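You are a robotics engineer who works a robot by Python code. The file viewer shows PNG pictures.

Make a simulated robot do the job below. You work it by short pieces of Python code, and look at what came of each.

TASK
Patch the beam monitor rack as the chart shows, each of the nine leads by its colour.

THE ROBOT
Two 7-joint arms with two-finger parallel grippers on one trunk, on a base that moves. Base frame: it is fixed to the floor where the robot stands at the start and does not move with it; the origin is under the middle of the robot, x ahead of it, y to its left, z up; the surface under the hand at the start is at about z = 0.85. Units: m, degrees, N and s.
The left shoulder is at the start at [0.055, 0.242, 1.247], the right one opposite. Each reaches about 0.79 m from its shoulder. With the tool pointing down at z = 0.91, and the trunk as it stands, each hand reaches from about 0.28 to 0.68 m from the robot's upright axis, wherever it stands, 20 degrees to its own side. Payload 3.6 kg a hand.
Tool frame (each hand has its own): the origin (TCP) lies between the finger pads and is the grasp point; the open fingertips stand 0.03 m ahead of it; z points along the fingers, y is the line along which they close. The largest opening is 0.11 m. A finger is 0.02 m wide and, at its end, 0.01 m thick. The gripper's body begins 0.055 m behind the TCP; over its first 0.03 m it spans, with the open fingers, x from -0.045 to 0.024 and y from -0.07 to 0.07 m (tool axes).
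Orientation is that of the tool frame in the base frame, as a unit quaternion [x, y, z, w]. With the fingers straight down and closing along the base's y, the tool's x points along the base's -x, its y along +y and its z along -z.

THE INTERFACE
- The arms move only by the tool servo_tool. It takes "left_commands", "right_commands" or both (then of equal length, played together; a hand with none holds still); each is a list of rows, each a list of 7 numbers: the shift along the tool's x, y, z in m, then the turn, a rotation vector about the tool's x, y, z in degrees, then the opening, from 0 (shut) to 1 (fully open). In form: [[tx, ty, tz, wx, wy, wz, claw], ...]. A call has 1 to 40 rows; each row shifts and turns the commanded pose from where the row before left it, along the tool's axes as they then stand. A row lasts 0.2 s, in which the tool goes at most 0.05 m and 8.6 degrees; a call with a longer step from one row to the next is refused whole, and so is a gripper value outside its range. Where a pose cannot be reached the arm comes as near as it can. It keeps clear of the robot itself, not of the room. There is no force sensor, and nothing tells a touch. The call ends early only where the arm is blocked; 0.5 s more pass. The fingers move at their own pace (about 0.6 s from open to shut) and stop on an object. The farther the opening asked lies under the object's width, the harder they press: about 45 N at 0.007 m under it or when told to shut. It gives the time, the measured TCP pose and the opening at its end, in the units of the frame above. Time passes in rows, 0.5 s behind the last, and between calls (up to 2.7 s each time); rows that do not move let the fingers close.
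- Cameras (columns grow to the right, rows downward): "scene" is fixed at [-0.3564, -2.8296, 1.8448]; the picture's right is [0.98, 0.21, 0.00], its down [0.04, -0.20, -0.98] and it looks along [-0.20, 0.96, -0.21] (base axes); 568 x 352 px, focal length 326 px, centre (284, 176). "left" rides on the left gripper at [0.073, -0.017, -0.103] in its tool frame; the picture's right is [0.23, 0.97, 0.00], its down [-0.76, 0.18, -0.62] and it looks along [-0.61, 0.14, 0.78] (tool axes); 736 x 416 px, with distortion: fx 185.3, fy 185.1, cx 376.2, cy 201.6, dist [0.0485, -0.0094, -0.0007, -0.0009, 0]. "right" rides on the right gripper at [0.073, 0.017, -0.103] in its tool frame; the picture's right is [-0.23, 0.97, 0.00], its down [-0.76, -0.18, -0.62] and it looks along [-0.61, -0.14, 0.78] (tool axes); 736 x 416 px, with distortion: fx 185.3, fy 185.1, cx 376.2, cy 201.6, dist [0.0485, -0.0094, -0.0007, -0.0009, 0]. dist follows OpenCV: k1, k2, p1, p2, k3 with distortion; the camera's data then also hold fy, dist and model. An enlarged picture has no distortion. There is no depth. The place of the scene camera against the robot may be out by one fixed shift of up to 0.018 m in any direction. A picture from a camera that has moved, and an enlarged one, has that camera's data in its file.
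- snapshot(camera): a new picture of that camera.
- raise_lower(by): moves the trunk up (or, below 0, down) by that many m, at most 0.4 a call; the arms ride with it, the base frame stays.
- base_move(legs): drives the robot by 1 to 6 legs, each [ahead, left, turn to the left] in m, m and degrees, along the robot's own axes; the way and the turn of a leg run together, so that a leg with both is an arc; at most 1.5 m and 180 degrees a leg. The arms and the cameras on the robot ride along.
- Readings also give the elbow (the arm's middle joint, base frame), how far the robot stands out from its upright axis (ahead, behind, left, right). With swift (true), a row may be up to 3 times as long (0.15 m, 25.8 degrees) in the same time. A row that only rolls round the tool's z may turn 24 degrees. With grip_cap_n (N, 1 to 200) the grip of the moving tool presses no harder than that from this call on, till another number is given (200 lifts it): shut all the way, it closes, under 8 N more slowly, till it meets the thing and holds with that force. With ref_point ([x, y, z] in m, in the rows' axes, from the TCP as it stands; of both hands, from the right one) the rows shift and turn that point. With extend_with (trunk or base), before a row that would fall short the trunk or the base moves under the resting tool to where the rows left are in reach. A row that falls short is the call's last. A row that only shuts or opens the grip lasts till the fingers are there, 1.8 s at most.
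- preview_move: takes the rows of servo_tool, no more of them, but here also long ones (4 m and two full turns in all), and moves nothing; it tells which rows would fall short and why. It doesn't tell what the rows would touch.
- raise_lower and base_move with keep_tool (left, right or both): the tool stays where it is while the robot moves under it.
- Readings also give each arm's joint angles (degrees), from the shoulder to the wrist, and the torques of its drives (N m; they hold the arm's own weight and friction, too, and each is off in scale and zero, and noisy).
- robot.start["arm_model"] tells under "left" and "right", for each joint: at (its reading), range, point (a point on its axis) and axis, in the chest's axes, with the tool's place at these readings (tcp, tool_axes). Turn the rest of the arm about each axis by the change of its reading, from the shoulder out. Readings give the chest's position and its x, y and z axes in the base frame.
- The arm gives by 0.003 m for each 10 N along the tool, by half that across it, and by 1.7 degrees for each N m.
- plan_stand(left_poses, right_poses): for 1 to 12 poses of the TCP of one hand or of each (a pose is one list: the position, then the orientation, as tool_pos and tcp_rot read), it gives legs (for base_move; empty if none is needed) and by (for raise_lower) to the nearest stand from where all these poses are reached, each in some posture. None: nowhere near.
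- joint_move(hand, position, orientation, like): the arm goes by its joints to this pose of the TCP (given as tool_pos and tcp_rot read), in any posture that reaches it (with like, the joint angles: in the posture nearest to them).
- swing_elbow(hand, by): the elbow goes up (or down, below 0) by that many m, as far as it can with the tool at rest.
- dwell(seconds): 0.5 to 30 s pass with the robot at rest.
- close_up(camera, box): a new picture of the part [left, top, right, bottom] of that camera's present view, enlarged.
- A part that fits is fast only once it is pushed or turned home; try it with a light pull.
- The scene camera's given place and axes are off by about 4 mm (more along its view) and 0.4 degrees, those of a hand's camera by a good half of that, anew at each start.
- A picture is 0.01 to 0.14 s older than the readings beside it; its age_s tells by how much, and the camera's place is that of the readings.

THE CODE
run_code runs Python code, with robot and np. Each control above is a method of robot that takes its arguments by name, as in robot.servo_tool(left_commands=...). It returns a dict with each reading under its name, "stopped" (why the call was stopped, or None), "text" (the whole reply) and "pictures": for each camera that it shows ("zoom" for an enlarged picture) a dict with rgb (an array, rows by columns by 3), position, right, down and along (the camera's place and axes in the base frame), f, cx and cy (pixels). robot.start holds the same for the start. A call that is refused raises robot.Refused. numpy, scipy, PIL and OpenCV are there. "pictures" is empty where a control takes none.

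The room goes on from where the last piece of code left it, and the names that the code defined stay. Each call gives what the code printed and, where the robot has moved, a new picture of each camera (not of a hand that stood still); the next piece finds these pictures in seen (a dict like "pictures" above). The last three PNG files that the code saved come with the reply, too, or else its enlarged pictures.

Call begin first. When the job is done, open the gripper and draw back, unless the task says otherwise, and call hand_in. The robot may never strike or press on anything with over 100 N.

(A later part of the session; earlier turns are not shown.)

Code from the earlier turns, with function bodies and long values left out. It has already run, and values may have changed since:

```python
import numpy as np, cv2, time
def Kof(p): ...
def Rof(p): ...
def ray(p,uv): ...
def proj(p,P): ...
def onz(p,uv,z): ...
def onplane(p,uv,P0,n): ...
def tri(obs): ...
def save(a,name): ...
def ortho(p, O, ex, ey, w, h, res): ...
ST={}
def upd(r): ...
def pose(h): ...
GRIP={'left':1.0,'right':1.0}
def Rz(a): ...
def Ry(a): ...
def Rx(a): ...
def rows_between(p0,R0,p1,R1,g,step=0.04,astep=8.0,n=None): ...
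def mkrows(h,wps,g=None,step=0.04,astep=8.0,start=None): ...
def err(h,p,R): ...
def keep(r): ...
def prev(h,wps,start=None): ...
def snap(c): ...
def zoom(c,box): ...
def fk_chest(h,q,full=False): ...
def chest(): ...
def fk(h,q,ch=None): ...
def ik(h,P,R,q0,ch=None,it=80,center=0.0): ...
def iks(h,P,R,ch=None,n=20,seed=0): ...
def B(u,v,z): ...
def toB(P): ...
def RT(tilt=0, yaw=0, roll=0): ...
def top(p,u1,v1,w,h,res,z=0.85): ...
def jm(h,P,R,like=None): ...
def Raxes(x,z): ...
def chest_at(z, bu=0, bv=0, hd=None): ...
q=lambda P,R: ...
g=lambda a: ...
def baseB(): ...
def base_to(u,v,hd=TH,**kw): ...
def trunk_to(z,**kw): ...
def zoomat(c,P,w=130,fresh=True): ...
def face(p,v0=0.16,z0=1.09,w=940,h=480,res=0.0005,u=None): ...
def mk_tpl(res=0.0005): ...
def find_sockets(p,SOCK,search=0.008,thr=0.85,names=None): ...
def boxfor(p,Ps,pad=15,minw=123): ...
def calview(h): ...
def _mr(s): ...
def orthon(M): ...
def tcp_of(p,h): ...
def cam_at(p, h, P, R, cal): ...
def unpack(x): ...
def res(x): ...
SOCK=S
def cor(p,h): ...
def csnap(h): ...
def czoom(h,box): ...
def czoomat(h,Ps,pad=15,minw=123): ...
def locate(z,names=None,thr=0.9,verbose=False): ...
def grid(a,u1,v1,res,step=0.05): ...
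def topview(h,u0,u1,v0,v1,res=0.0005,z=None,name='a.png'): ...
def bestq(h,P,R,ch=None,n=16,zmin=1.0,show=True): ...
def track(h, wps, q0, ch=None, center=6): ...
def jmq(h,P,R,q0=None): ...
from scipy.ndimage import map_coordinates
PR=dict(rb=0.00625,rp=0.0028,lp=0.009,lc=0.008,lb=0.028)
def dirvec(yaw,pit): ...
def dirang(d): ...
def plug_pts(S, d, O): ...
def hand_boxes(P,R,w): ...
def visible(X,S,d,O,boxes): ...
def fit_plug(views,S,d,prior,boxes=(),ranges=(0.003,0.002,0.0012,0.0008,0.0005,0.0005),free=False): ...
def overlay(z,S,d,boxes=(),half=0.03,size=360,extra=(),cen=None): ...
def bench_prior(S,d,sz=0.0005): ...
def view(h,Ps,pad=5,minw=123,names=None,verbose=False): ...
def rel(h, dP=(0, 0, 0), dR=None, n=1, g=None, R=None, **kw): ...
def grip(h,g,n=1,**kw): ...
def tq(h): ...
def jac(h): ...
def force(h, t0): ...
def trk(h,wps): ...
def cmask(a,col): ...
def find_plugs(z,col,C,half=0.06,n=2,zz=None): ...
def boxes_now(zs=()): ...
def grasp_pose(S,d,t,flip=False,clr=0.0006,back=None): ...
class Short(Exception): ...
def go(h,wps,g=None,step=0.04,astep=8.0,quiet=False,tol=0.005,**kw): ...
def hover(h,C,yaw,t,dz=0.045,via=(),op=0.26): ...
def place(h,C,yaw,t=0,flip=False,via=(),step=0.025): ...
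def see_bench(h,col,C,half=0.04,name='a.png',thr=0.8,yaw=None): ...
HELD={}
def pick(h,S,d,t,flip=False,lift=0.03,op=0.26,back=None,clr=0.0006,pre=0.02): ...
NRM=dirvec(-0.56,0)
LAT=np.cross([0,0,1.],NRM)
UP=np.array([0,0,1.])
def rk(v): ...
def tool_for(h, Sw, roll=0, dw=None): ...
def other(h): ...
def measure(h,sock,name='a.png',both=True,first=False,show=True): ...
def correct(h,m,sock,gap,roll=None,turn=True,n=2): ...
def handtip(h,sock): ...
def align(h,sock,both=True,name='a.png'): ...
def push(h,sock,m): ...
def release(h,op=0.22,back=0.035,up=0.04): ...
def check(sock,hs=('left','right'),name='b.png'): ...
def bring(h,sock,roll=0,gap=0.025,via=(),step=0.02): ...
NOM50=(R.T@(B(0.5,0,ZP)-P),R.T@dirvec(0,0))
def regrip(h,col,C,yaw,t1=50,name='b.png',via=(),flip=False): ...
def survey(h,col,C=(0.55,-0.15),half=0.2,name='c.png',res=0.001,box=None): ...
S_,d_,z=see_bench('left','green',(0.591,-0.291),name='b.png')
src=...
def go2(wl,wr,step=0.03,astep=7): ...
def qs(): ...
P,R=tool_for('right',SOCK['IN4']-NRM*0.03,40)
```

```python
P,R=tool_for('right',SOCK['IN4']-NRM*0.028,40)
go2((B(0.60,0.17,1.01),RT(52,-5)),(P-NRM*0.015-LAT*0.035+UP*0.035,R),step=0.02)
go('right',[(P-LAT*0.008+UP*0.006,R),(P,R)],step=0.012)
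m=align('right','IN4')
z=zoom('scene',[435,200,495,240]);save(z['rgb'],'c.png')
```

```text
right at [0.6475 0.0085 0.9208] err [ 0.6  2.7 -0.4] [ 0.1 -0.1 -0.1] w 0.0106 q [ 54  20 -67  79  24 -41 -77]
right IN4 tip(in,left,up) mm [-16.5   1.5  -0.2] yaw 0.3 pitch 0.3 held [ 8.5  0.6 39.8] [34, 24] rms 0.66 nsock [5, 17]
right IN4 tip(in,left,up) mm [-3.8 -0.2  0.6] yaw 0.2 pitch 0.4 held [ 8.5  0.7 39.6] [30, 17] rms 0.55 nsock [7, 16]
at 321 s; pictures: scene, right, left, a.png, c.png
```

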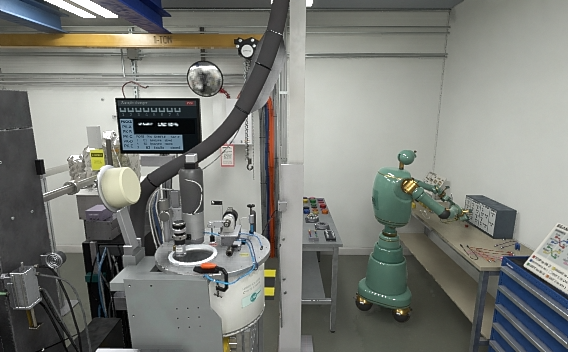

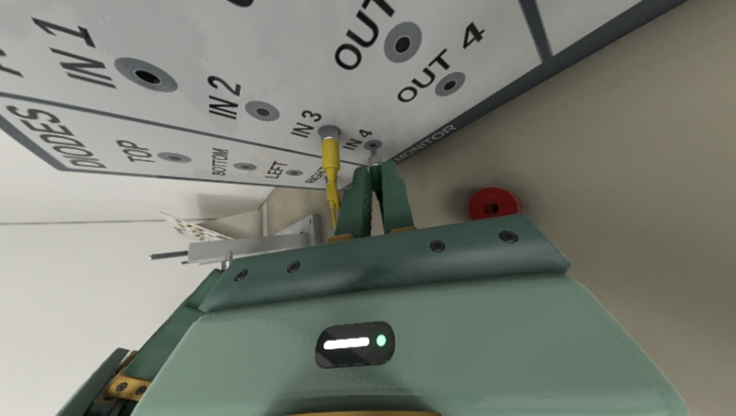

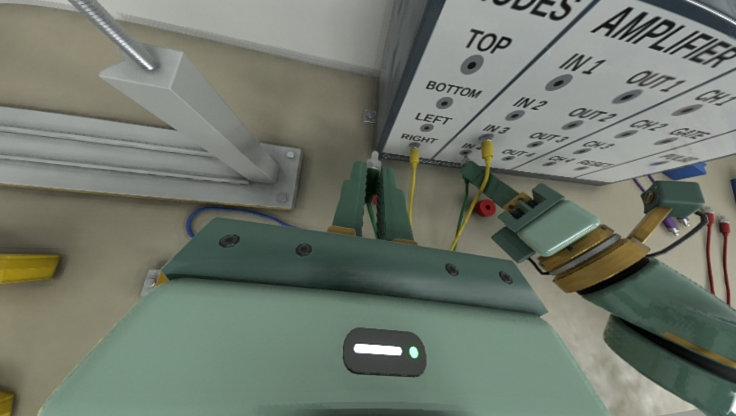

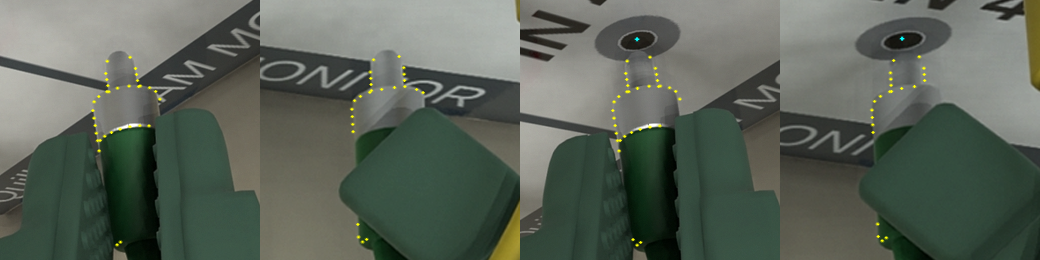

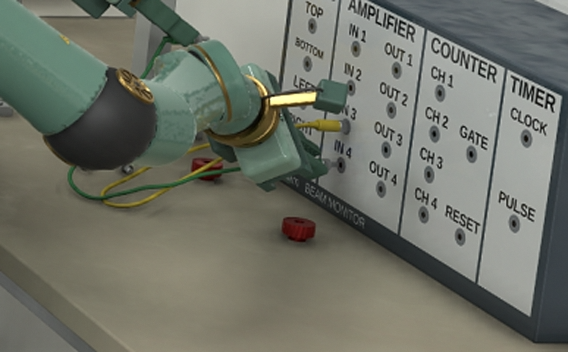

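```python
push('right','IN4',m);release('right',op=0.19)
go('right',[(B(0.60,-0.09,0.98),RT(52,5))],step=0.02)
check('IN4')
bring('left','LEFT')
m=align('left','LEFT')
```

```text
[-1.1  0.5 -0.7] (2.5, array([ 0.9,  0.1, -0.5]), -5) (4.5, array([ 2.3,  0.2, -0.5]), -5) (7.5, array([ 3.5, -0.1, -0.4]), -8) (10.5, array([ 4.7,  0.2, -0.5]), -12) (12.5, array([ 8.5,  0. , -0.4]), -13) (14.5, array([ 8.6,  0.1, -0.4]), -19) (16.5, array([ 8.7,  0.2, -0.4]), -15)
pull test [ 8.5  0.  -0.3] [ 4.4  1.7 -2.8]
right at [ 0.601  -0.0891  0.9798] err [ 1.   0.9 -0.2] [-0.2 -0.2  0.2] w 0.0207 q [ 65  35 -76 104  40 -81 -87]
check IN4 [-0.6  0.2  0.1] [-1.6  2.4]
left at [0.6507 0.0973 0.9656] err [-0.2 -0.6 -0.8] [ 0.1  0.  -0.2] w 0.0106 q [ 73  16 -84  81  43 -79 -83]
left LEFT tip(in,left,up) mm [-15.7  -0.7  -0.1] yaw -0.6 pitch 2.0 held [ 7.1 -0.1 39.4] [29, 12] rms 0.56 nsock [14, 13]
left LEFT tip(in,left,up) mm [-3.2  0.3  0.5] yaw 0.1 pitch 0.4 held [ 7.3 -0.1 39.1] [27, 12] rms 0.38 nsock [14, 12]
at 334 s; pictures: scene, right, left, b.png, a.png
```

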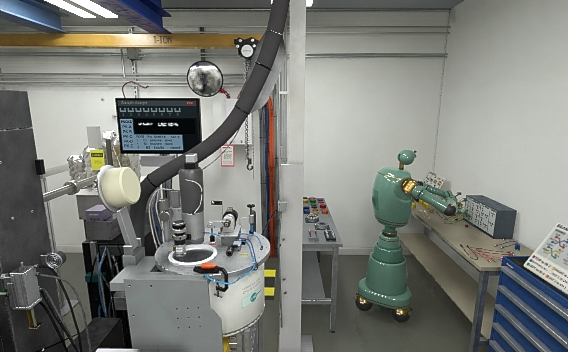

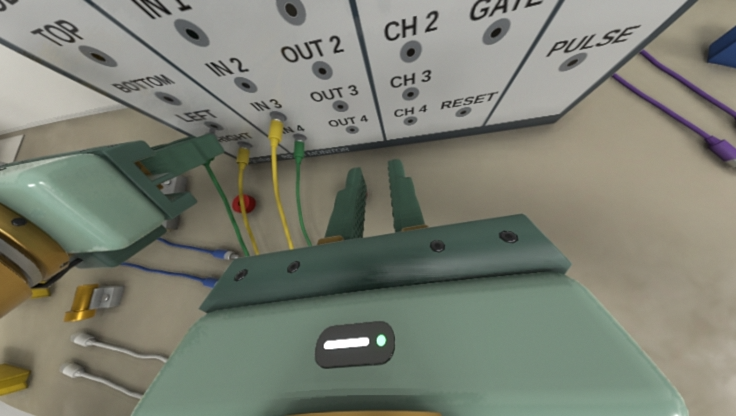

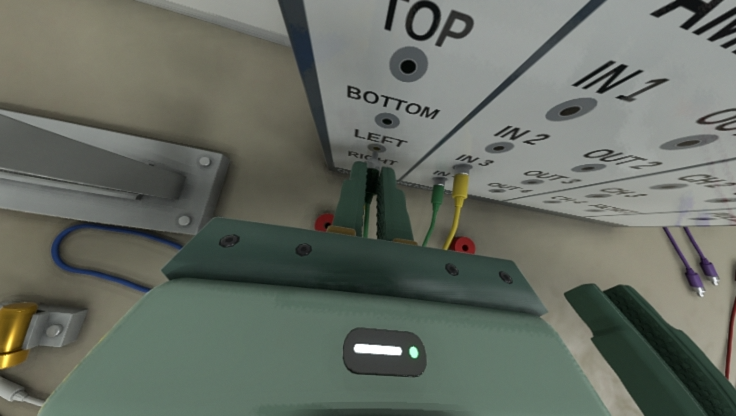

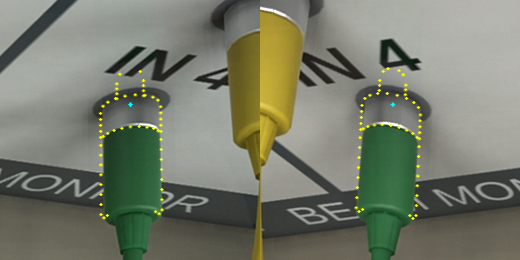

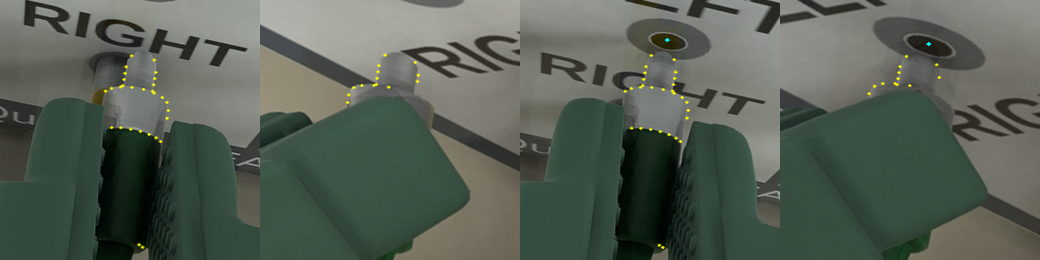

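```python
push('left','LEFT',m);release('left')
check('LEFT')
go('left',[(B(0.52,0.14,1.06),RT(45,0)),(B(0.44,0.2,1.06),RT(35,0))])
go('right',[(B(0.54,-0.17,1.06),RT(50,0))])
survey('left','blue',(0.52,0.2),0.16)
```

```text
[-1.3  0.1 -0.4] (2.5, array([ 1.7, -0.2,  0. ]), -1) (5.5, array([ 3.2, -0.2, -0. ]), -7) (8.5, array([ 4.5, -0.2, -0.1]), -12) (10.5, array([ 6.8, -0.2, -0.1]), -12) (12.5, array([ 9. , -0.2, -0.2]), -10) (14.5, array([ 9.2, -0.2, -0.2]), -12) (16.5, array([ 9.3, -0.3, -0.3]), -17)
pull test [ 9.2 -0.2 -0.3] [1.3 0.7 2.2]
check LEFT [-0.3 -0.1 -0.4] [-0.2 -1.5]
left at [0.4389 0.2015 1.0599] err [-1.1  1.5 -0.1] [-0.4 -0.4 -0.2] w 0.0245 q [  79   46  -77  138   88 -119  -55]
right at [ 0.5399 -0.1702  1.0576] err [-0.1 -0.2 -2.4] [ 0.2 -0.2 -0.2] w 0.0207 q [ 69  52 -70 125  57 -96 -80]
blue [(array([0.569, 0.162]), -102, 1.34), (array([0.531, 0.171]), -102, 1.33), (array([0.605, 0.362]), 90, 0.78)]
at 344 s; pictures: scene, right, left, b.png, c.png
```

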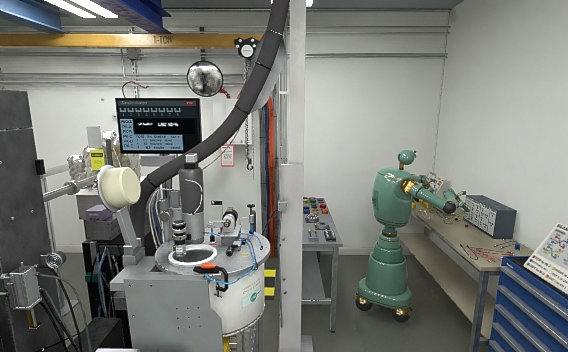

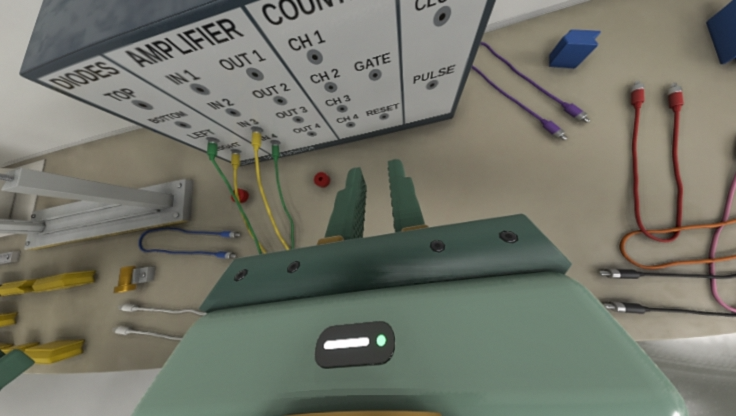

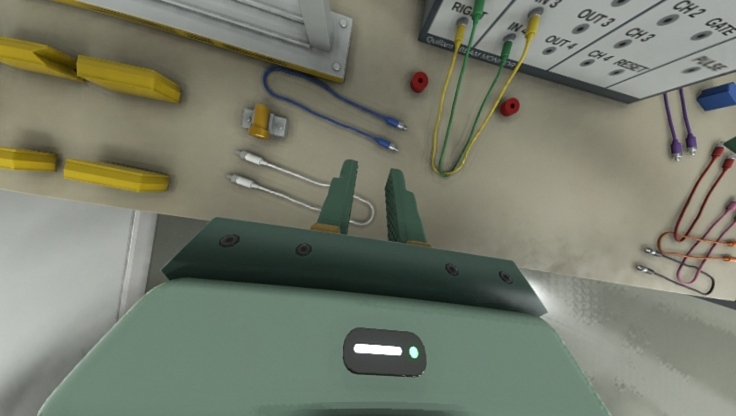

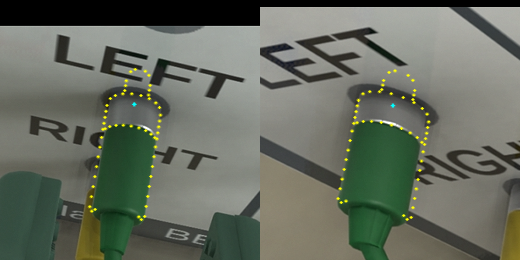

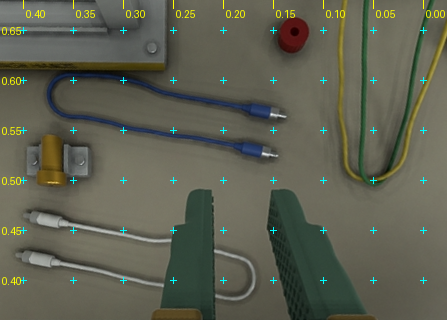

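```python
go('left',[(B(0.46,0.28,1.15),RT(45,0))])
go('right',[(B(0.52,-0.12,1.10),RT(20,-30))])
base_to(0.03,0.33)
hover('right',(0.569,0.162),-102,0,dz=0.05,via=[(B(0.54,0.16,1.04),RT(0,-95))])
S_,d_,z=see_bench('right','blue',(0.569,0.162),name='b.png')
pick('right',S_,d_,0,lift=0.05)
go('right',[(B(0.52,0.19,1.04),None)],step=0.02)
z1=zoom('scene',[400,170,490,250])
trunk_to(1.56)
z2=zoom('scene',[400,170,490,250]);save(np.hstack([z1['rgb'],z2['rgb']]),'a.png');qs()
```

```text
left at [0.4591 0.2806 1.1504] err [-0.9  0.6  0.4] [-0.1  0.5 -0.3] w 0.0245 q [  84   62  -65  140   91 -111  -73]
right at [ 0.5199 -0.1185  1.0996] err [-0.1  1.5 -0.4] [-0.2  0.2  0.1] w 0.0207 q [  93   33  -78  105  118 -132  -34]
base None [ 0.03   0.328 11.9  ]
blue shoulder [0.5658 0.1466 0.8561] yaw -102.3 score 1.31 [60] rms 0.69 nsock 0
pick right err [ 0.2  0.1 -0.9] force [ 0.3  0.1 -0.1] width 0.0105
right at [0.5209 0.1899 1.0405] err [ 0.9 -0.1  0.5] [0. 0. 0.] w 0.0105 q [  92   32  -86   97  124 -113   24]
trunk None [-0.0346, 0.3238, 1.5604]
{'left': (array([0.478, 0.565, 1.472]), array([  78,   59,  -66,  132,   87, -106,  -79]), array([0.23, 0.82, 1.53])), 'right': (array([0.519, 0.19 , 1.362]), array([  90,   28,  -91,   86,  124, -107,   14]), array([ 0.34, -0.04,  1.56]))}
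at 363 s; pictures: scene, right, left, b.png, a.png
```

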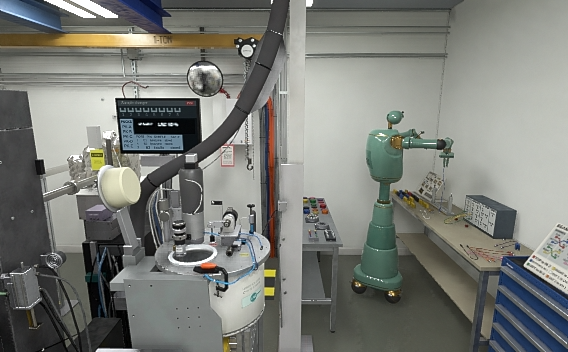

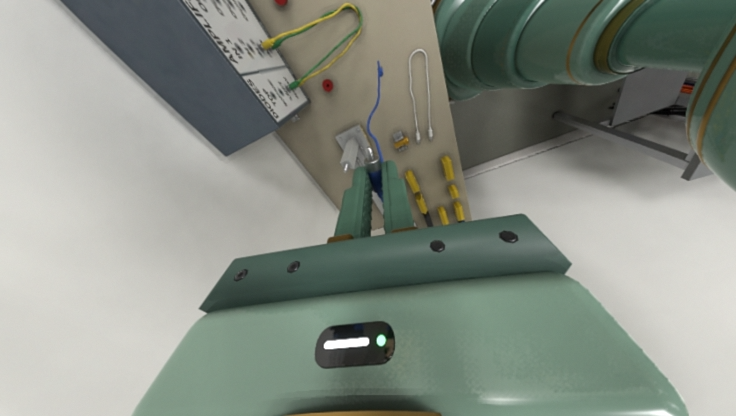

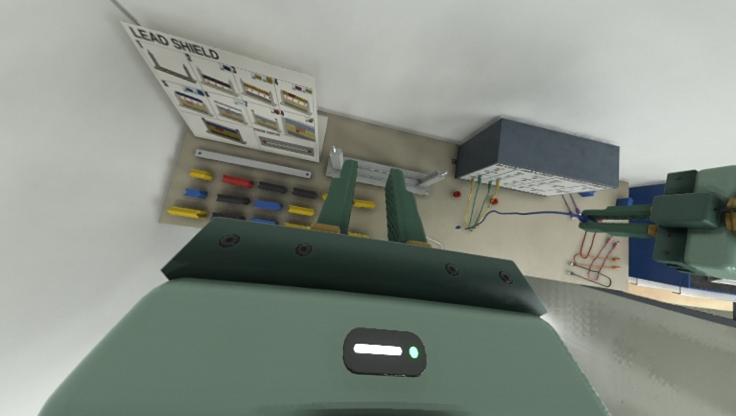

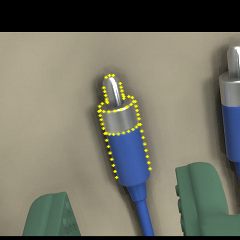

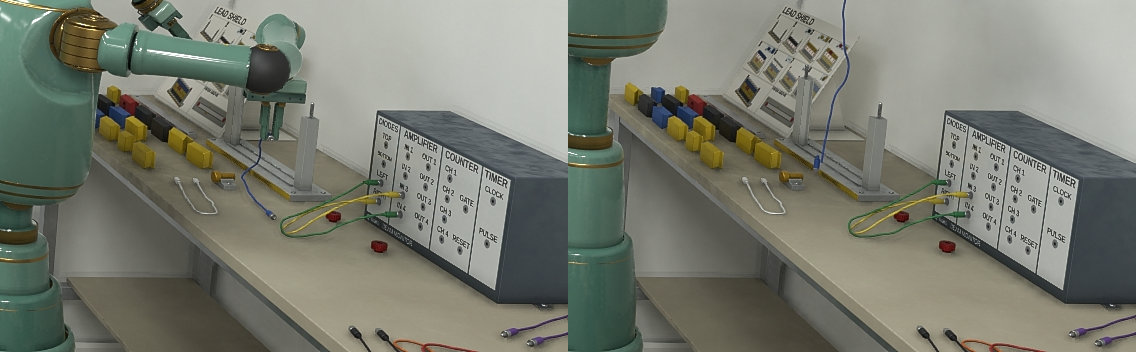

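```python
def laydown(h,col,v0=-0.17,vend=-0.36,uend=0.52,bv=-0.10,yaw=-5):
    zt=pose(h)[0][2]
    base_to(0.02,bv)
    go(h,[(B(0.59,v0,zt),RT(0,0))],step=0.012,quiet=True)
    robot.dwell(seconds=1.5)
    trunk_to(ST['chest position'][2]-(zt-1.285))
    go(h,[(B(0.54,v0-0.01,1.24),RT(0,0)),(B(0.48,v0-0.02,1.16),RT(0,0))],step=0.015,quiet=True)
    trunk_to(1.36)
    go(h,[(B(0.48,(v0+vend)/2,1.04),RT(0,0))],step=0.015,quiet=True)
    trunk_to(1.25)
    return regrip(h,col,(uend,vend),yaw)
trunk_to(1.61)
zt=pose('right')[0][2]
go('right',[(B(0.54,0.17,zt),RT(0,0))],step=0.02,astep=6)
S_,d_=laydown('right','blue')
go('left',[(B(0.50,0.0,1.10),RT(50,0))])
survey('left','blue',(0.55,-0.2))
```

```text
trunk None [-0.0359, 0.3241, 1.6105]
right at [0.5399 0.1688 1.4121] err [-0.1 -1.2  0.6] [0.1 0.  0. ] w 0.0105 q [  78   28  -73   81  121 -124  -86]
base None [ 0.022 -0.1   11.9  ]
trunk None [0.0443, -0.0926, 1.4838]
trunk None [0.0544, -0.0902, 1.361]
trunk None [0.0759, -0.0851, 1.2482]
regrip blue [  0.8 -16.   -0.1] yaw -45.3 score 1.22 [36] rms 0.50
left at [0.4988 0.0001 1.0998] err [-1.2  0.1 -0.2] [ 0.1  0.2 -0.2] w 0.0245 q [  79   32  -78  129   73 -125  -52]
blue [(array([ 0.673, -0.198]), 6, 1.36)]
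at 398 s; pictures: scene, right, left, b.png, c.png
```

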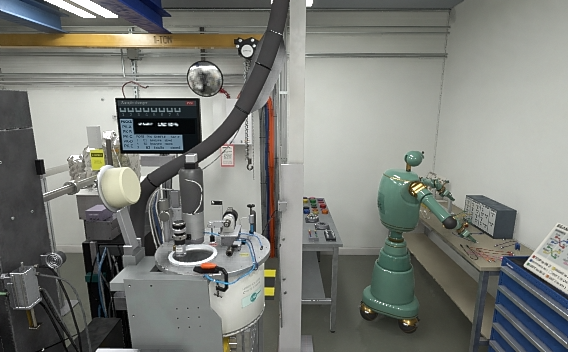

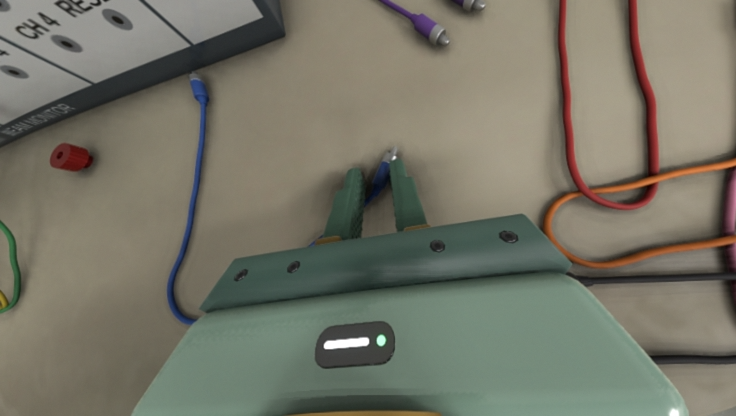

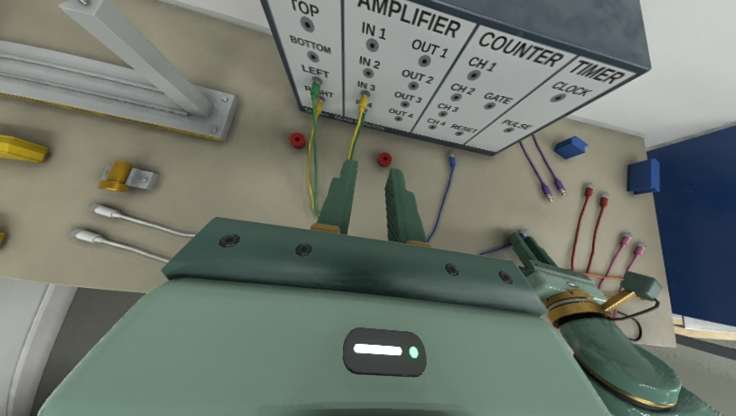

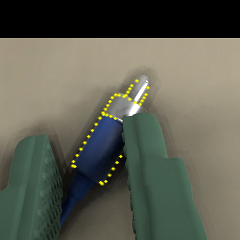

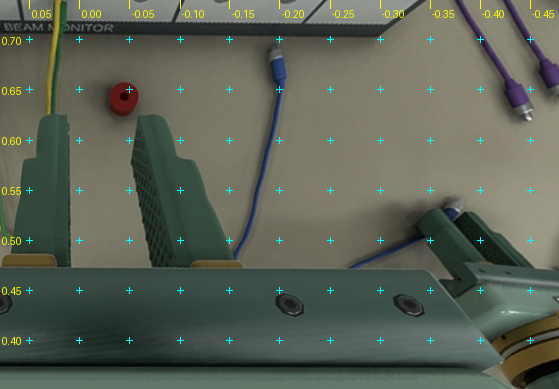

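```python
def reclose(h,S,d,yaw):
    d2=dirvec(yaw,0);C=S-d*0.017
    pick(h,C+d2*0.017,d2,50,lift=0.015,pre=0)
reclose('right',S_,d_,-30)
go('right',[(B(0.52,-0.38,0.905),RT(50,-10))],step=0.015)
base_to(0.02,-0.20,keep_tool='right')
L=survey('left','blue',(0.58,-0.2),0.14,name=None)
C=toB(L[0][0]-L[0][1]*0.016)[:2];yw=dirang(L[0][1])[0]
hover('left',C,yw,50,dz=0.035,via=[(B(0.56,C[1]+0.02,0.98),RT(50,yw))])
S_,d_,z=see_bench('left','blue',C,name='b.png')
```

```text
pick right err [ 0.1 -0.2 -0. ] force [ 2.2 -0.5 -2.3] width 0.0104
right at [ 0.5189 -0.3809  0.904 ] err [-1.1 -0.9 -1. ] [ 0.2 -0.2  0. ] w 0.0104 q [ 43  55 -70 115  25 -79 -74]
base None [ 0.02  -0.201 11.8  ]
blue [(array([ 0.675, -0.201]), 6, 1.32)]
blue shoulder [ 0.6894 -0.1979  0.8561] yaw 11.3 score 1.31 [56] rms 0.78 nsock 4
at 407 s; pictures: scene, right, left, b.png
```

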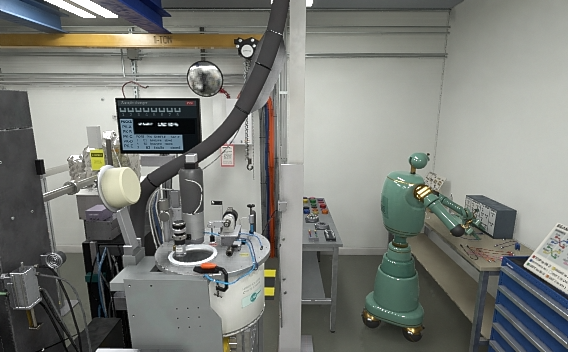

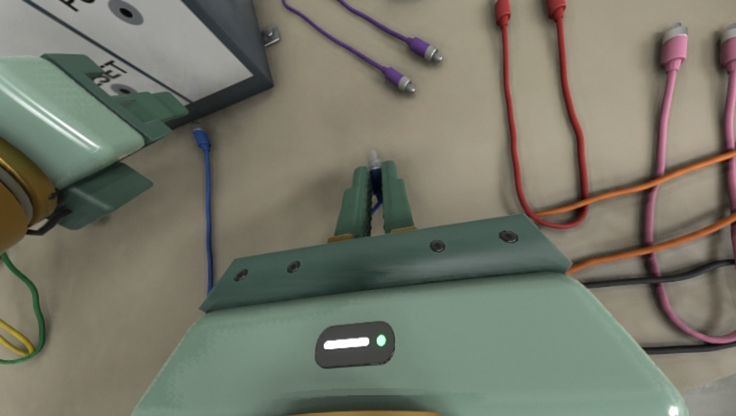

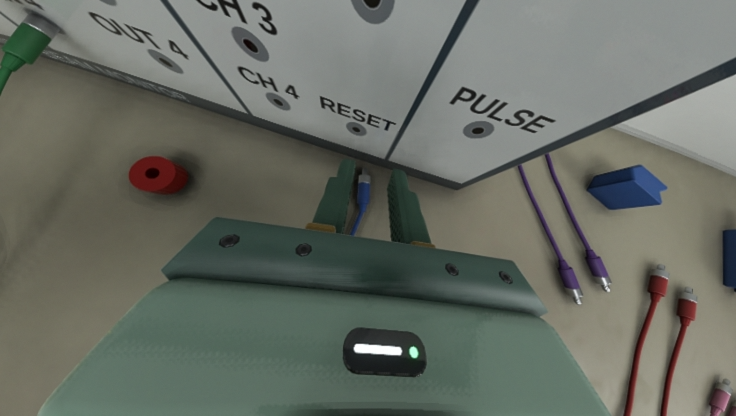

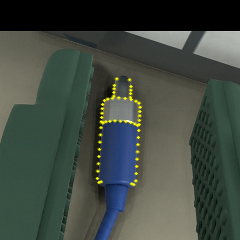

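```python
pick('left',S_,d_,50,lift=0.03)
go2((B(0.58,-0.15,1.0),RT(50,0)),(B(0.56,-0.38,1.0),RT(50,0)))
go2((B(0.56,-0.12,1.15),RT(50,0)),(B(0.56,-0.36,1.15),RT(50,0)))
base_to(0.02,0.03)
P,R=tool_for('left',SOCK['BOTTOM']-NRM*0.045,0)
go2((P+UP*0.01,R),(B(0.60,-0.10,1.03),RT(52,5)),step=0.02)
bring('left','BOTTOM')
m=align('left','BOTTOM')
```

```text
pick left err [-1.2 -0.4  0.6] force [-1.8  1.6  3.2] width 0.0105
base None [ 0.016  0.032 11.6  ]
left at [0.6506 0.0984 1.0094] err [-0.6  0.6  2.3] [-0.1 -0.1  0.2] w 0.0105 q [ 78  20 -85  86  50 -83 -81]
left BOTTOM tip(in,left,up) mm [-15.8   0.9   2.1] yaw 0.0 pitch 0.8 held [ 7.7 -0.  38.8] [26, 16] rms 0.44 nsock [14, 15]
left BOTTOM tip(in,left,up) mm [-3.7  0.3 -0.9] yaw -0.0 pitch 0.4 held [ 7.5 -0.  39.1] [24, 12] rms 0.37 nsock [13, 14]
at 420 s; pictures: scene, right, left, a.png
```

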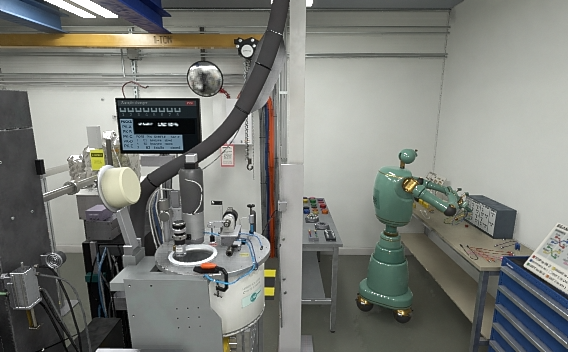

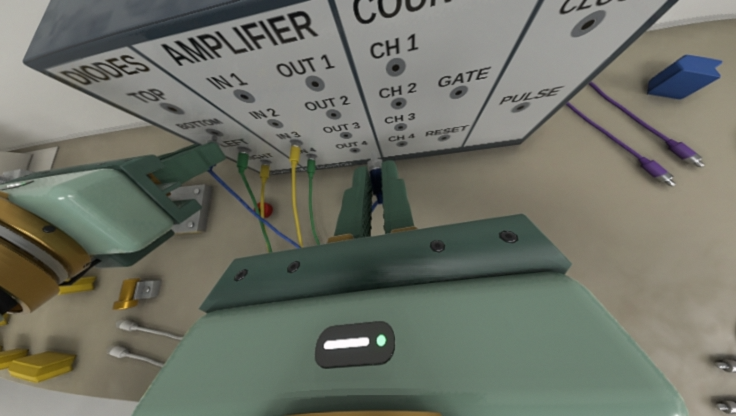

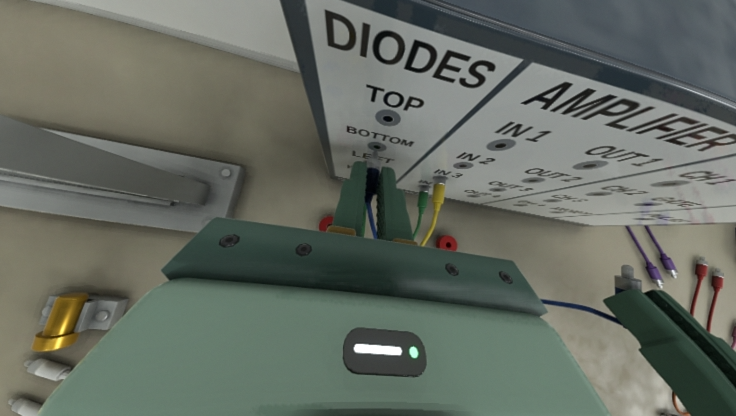

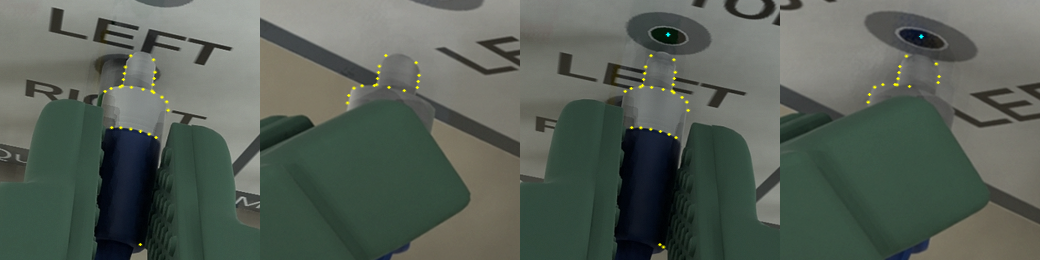

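```python
push('left','BOTTOM',m);release('left')
check('BOTTOM')
go('left',[(B(0.60,0.21,1.07),RT(52,-8))])
P,R=tool_for('right',SOCK['IN1']-NRM*0.04,0)
go('right',[(P,R)],step=0.02)
m=measure('right','IN1',first=True)
```

```text
[-1.2 -0.1  0.7] (2.5, array([ 1.3, -0.1,  0.2]), -3) (5.5, array([ 2.6, -0.1,  0.2]), -5) (8.5, array([ 4.3, -0.1,  0.2]), -10) (10.5, array([ 5.2, -0.2, -0. ]), -12) (12.5, array([ 8.4, -0.2, -0.2]), -13) (14.5, array([ 9.1, -0.1, -0.1]), -12) (16.5, array([ 9.2, -0.2, -0.2]), -21)
pull test [ 9.2 -0.1 -0.1] [-1.6  1.1  3.4]
check BOTTOM [-0.4 -0.3 -0.1] [-1. -1.]
left at [0.6012 0.2088 1.0711] err [ 1.2 -1.2  1.1] [-0.1  0.1 -0.4] w 0.0243 q [ 79  46 -81 112  54 -76 -92]
right at [0.6348 0.0166 1.0465] err [-0.1 -2.4  0.1] [-0.  -0.3  0.5] w 0.0104 q [  68    9  -67   86   45 -100  -85]
right IN1 tip(in,left,up) mm [-30.9  -0.7   0. ] yaw 1.1 pitch 5.2 held [ 6.1  0.1 39.5] [26, 10] rms 0.55 nsock [14, 9]
at 431 s; pictures: scene, right, left, b.png, a.png
```

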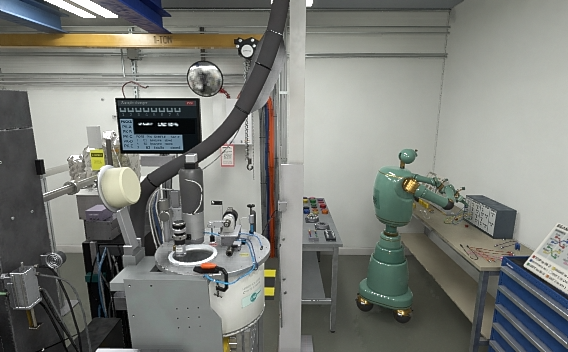

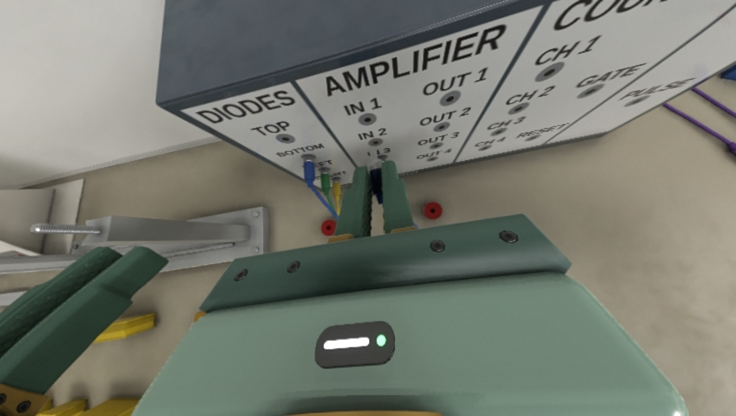

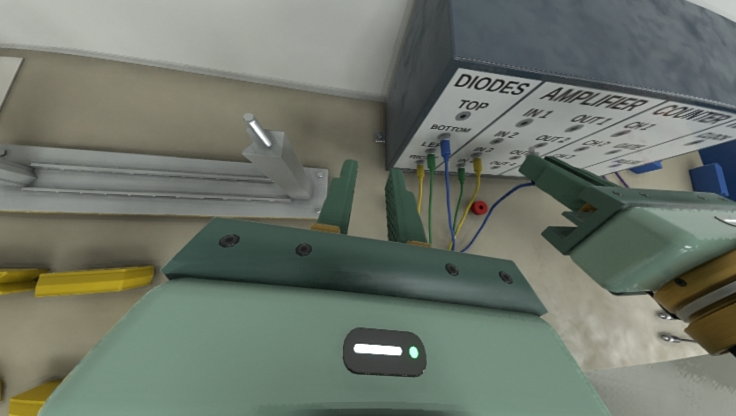

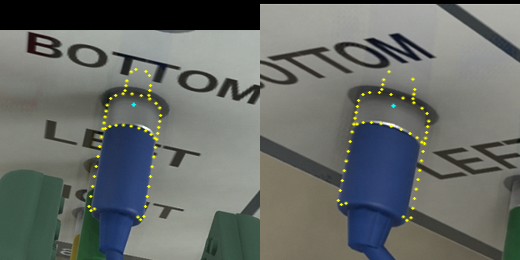

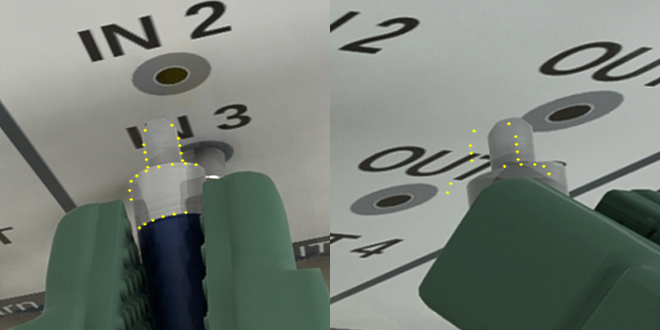

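```python
src=r'''
def escore(zs,S,d,bx):
    out=[]
    for z in zs:
        if 'gr' not in z:
            im=cv2.GaussianBlur(z['rgb'].astype(np.float32),(0,0),1.3);z['gr']=(cv2.Sobel(im,cv2.CV_32F,1,0)/8,cv2.Sobel(im,cv2.CV_32F,0,1)/8)
        O=z['position'];X,T,W=plug_pts(S,d,O);ok=visible(X,S,d,O,bx)
        uv=proj(z,X);t=proj(z,X+T*1e-4)-uv;t/=np.linalg.norm(t,axis=1)[:,None];n=np.c_[-t[:,1],t[:,0]]
        best=np.zeros(len(X))
        for o in(-1,0,1):
            q=uv+o*n
            g=sum((map_coordinates(z['gr'][0][...,c],[q[:,1],q[:,0]],order=1)*n[:,0]+map_coordinates(z['gr'][1][...,c],[q[:,1],q[:,0]],order=1)*n[:,1])**2 for c in range(3))**.5
            best=np.maximum(best,g)
        out.append(float(np.mean(np.minimum(best[ok],6)/6)) if ok.sum()>3 else 0)
    return out
def measure(h,sock,name='a.png',both=True,first=False,show=True):
    s,dl=HELD[h];P,R=pose(h);S=P+R@s;d=R@dl;K=SOCK[sock]
    pts=[S+d*0.016,S-d*0.03]+([K] if np.linalg.norm(K-S)<0.05 else [])
    zs=[view(h,pts,8)]
    if both: zs.append(view(other(h),pts,8))
    P,R=zs[0]['P'],zs[0]['R'];S=P+R@s;d=R@dl;bx=boxes_now(zs)
    k=1 if first else 0.3
    def prior(S1,d1):
        a=R.T@(S1-P);b=R.T@d1
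        return np.r_[(a-s)[[0,2]]/(0.003*k),a[1]/0.001,b[1]/0.015,np.cross(b,dl)[1]/(0.06*k)]
    if first:
        S1,d1,inf=fit_plug(zs[:1],S,d,lambda a,b:np.r_[prior(a,b),(a-S)@np.cross(R[:,1],d)/0.0003,np.cross(R.T@b,dl)[1]/0.005],bx,ranges=(0.003,0.002,0.001,0.0006))
        v=S1-zs[0]['position'];v/=np.linalg.norm(v);c=[]
        for o in (np.arange(-0.005,0.0031,0.001) if both else [0]):
            S2,d2,inf=fit_plug(zs,S1+v*o,d1,prior,bx,ranges=(0.0008,0.0006,0.0005));sc=escore(zs,S2,d2,bx)
            c.append((sum(sc)-0.01*np.sum(prior(S2,d2)**2),S2,d2,inf))
        _,S,d,inf=max(c,key=lambda x:x[0])
    else: S,d,inf=fit_plug(zs,S,d,prior,bx,ranges=(0.0009,0.0007,0.0005,0.0005))
    HELD[h]=(R.T@(S-P),R.T@d);tip=S+d*PR['lp'];e=rk(tip-K)*1000
    print('%s %s tip(in,left,up) mm'%(h,sock),e.round(1),'yaw %.1f pitch %.1f'%(dirang(d)[0]+0.56,dirang(d)[1]),'held',(HELD[h][0]*1000).round(1),'sc',np.round(escore(zs,S,d,bx),2),'nsock',[z['n'] for z in zs])
    if show: save(np.hstack([overlay(z,S,d,bx,0.026,330,[K],cen=S+d*0.002) for z in zs]),name)
    return dict(S=S,d=d,P=P,R=R,e=e,zs=zs)
'''
open('lib15.py','w').write(src); exec(src)
HELD['right']=NOM50
m=measure('right','IN1',first=True)
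```

```text
right IN1 tip(in,left,up) mm [-31.8  -1.    2.4] yaw 0.9 pitch 6.2 held [ 7.3  0.3 37.4] sc [0.83 0.99] nsock [14, 9]
at 431 s; pictures: a.png
```

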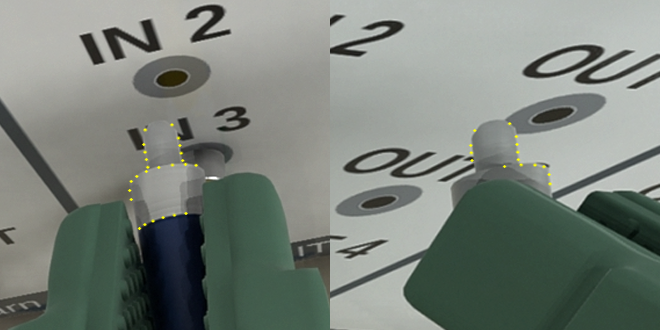

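```python
correct('right',m,'IN1',0.014,n=3)
m=align('right','IN1')
```

```text
right IN1 tip(in,left,up) mm [-14.8   1.2  -1.2] yaw 0.1 pitch 0.1 held [ 7.2  0.3 37.6] sc [0.91 0.98] nsock [13, 6]
right IN1 tip(in,left,up) mm [-3.2  0.3  0.5] yaw -0.0 pitch -0.1 held [ 7.1  0.1 37.6] sc [0.95 0.83] nsock [12, 7]
at 433 s; pictures: scene, right, a.png
```

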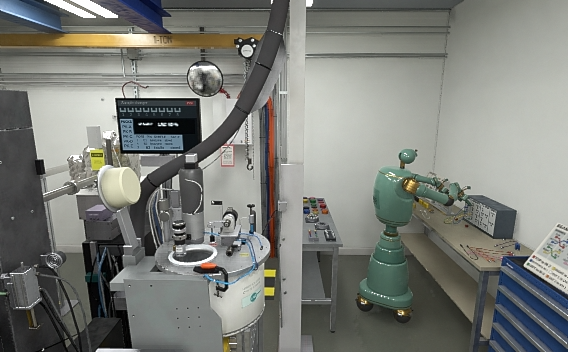

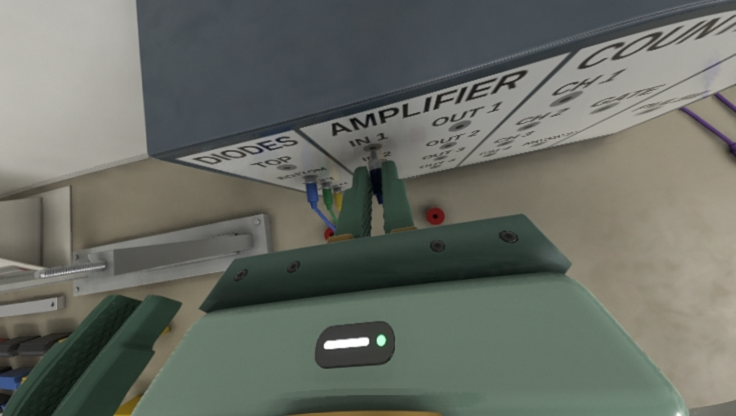

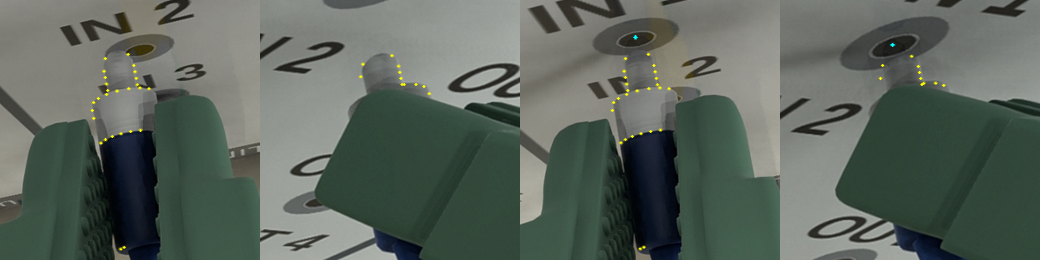

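```python
push('right','IN1',m);release('right');check('IN1')
go2((B(0.50,0.24,1.14),RT(50,0)),(B(0.50,-0.14,1.14),RT(50,0)))
base_to(0.02,-0.40)
go('right',[(B(0.40,-0.56,1.0),RT(35,0))])
c,a=topview('right',0.34,0.56,-0.74,-0.40,0.0003,z=0.854,name='a.png')
```

```text
[-0.5 -0.7 -0.1] (2.5, array([ 1. ,  0.1, -0. ]), -1) (4.5, array([ 2.2,  0.2, -0.1]), -4) (7.5, array([ 3.8,  0. , -0.2]), -7) (10.5, array([ 5.2,  0.2, -0.2]), -12) (12.5, array([ 8.4,  0.1, -0.2]), -11) (14.5, array([ 9.1,  0. , -0.1]), -11) (16.5, array([ 9. ,  0. , -0.4]), -17)
pull test [ 9.   0.3 -0.2] [6.4 2.1 1.9]
check IN1 [-0.5 -0.1 -0. ] [-1.4 -2.3]
base None [ 0.025 -0.4   12.1  ]
right at [ 0.4008 -0.5626  0.9984] err [ 0.8 -2.6 -1.6] [-0.1  0.  -0.1] w 0.0245 q [  44   43  -62  144   72 -133  -57]
at 448 s; pictures: scene, right, left, b.png, a.png
```

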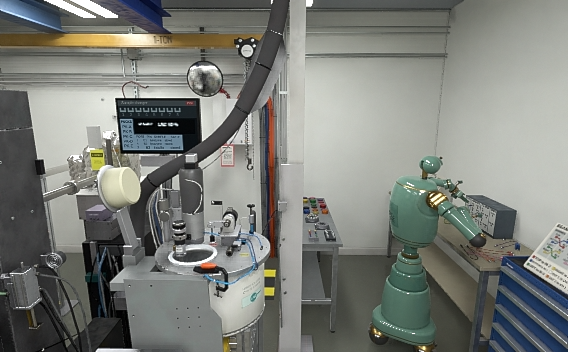

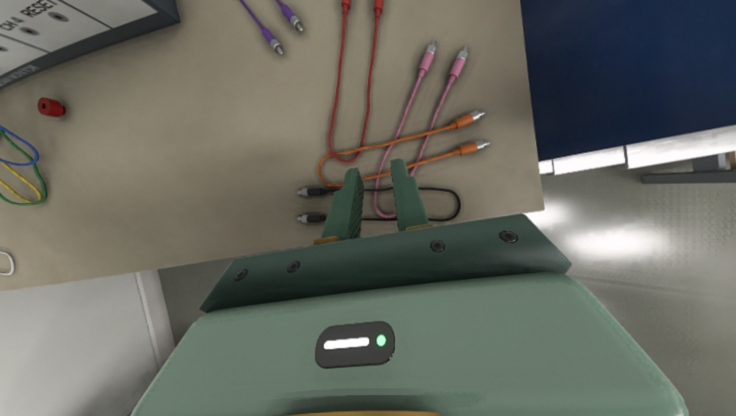

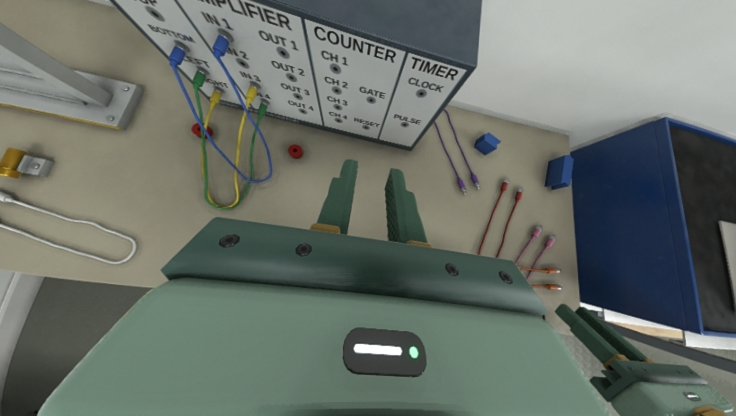

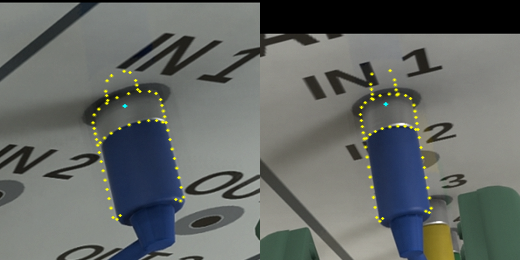

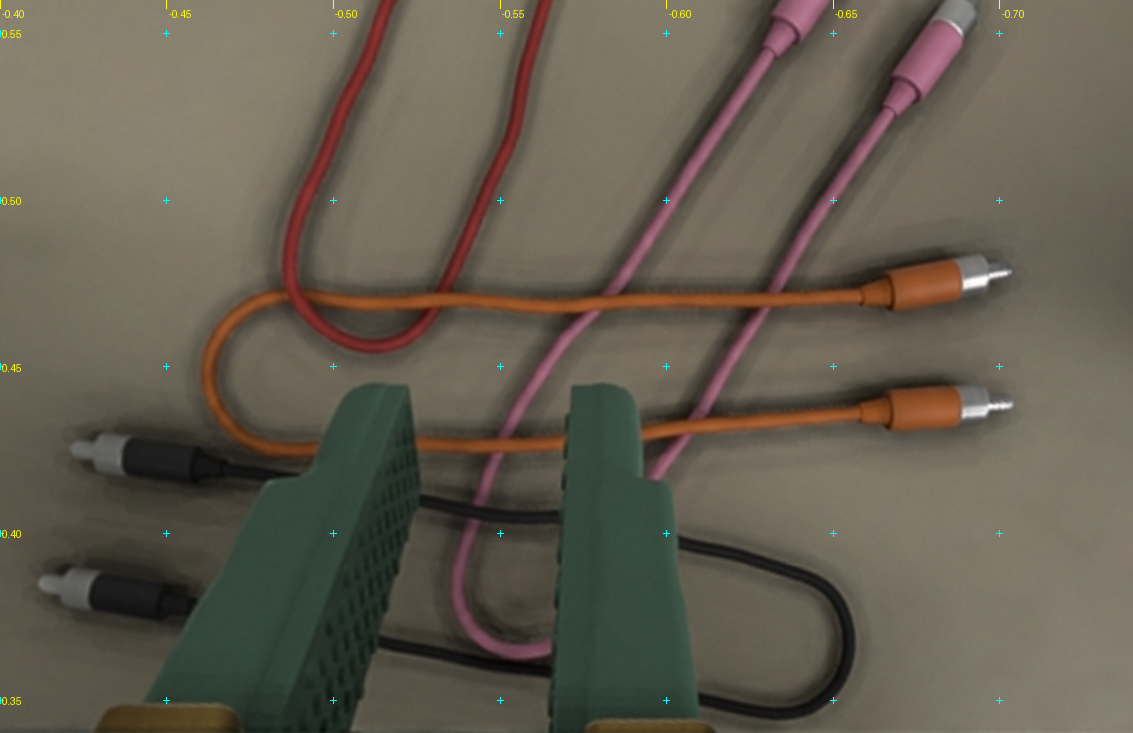

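```python
go('right',[(B(0.42,-0.50,0.99),RT(25,0))])
c,a=topview('right',0.34,0.46,-0.68,-0.50,0.0003,z=0.854,name='a.png')
hover('right',(0.65,-0.543),-13,50,dz=0.04,via=[(B(0.55,-0.53,0.98),RT(50,-10))])
S_,d_,z=see_bench('right','red',(0.65,-0.543),name='b.png')
```

```text
right at [ 0.4183 -0.5008  0.9906] err [-1.7 -0.8  0.6] [-0.2  0.   0. ] w 0.0245 q [  53   29  -65  130   89 -142  -48]
red shoulder [ 0.6813 -0.5568  0.8563] yaw -18.6 score 1.06 [30] rms 0.67 nsock 0
at 450 s; pictures: scene, right, a.png, b.png
```

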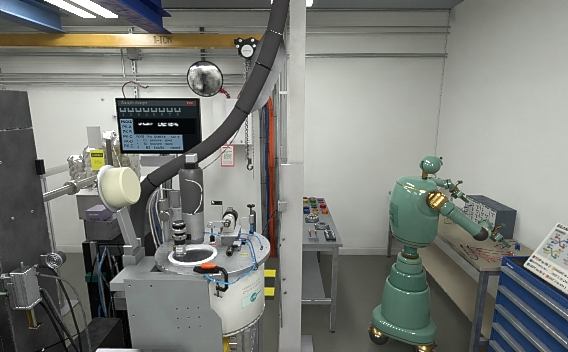

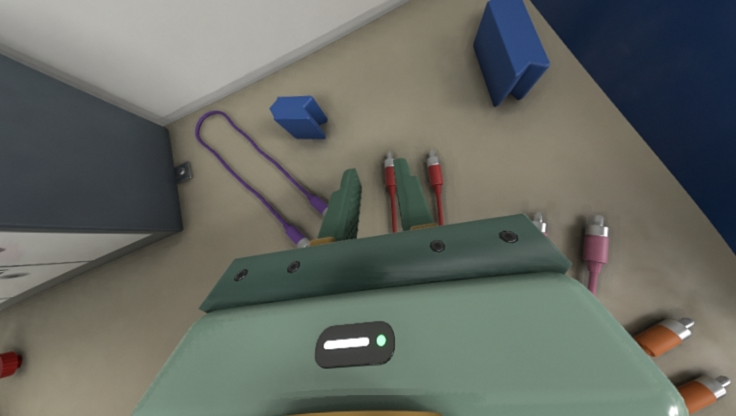

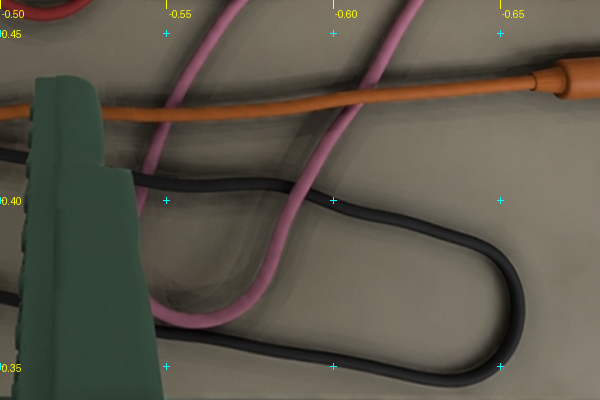

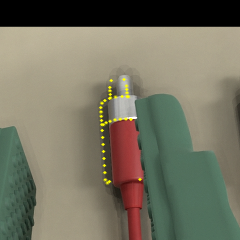

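```python
hover('right',(0.665,-0.554),-17,50,dz=0.04)
S_,d_,z=see_bench('right','red',(0.665,-0.554),name='b.png')
```

```text
red shoulder [ 0.6792 -0.5594  0.8561] yaw -19.1 score 1.19 [57] rms 0.76 nsock 0
at 451 s; pictures: scene, right, b.png
```

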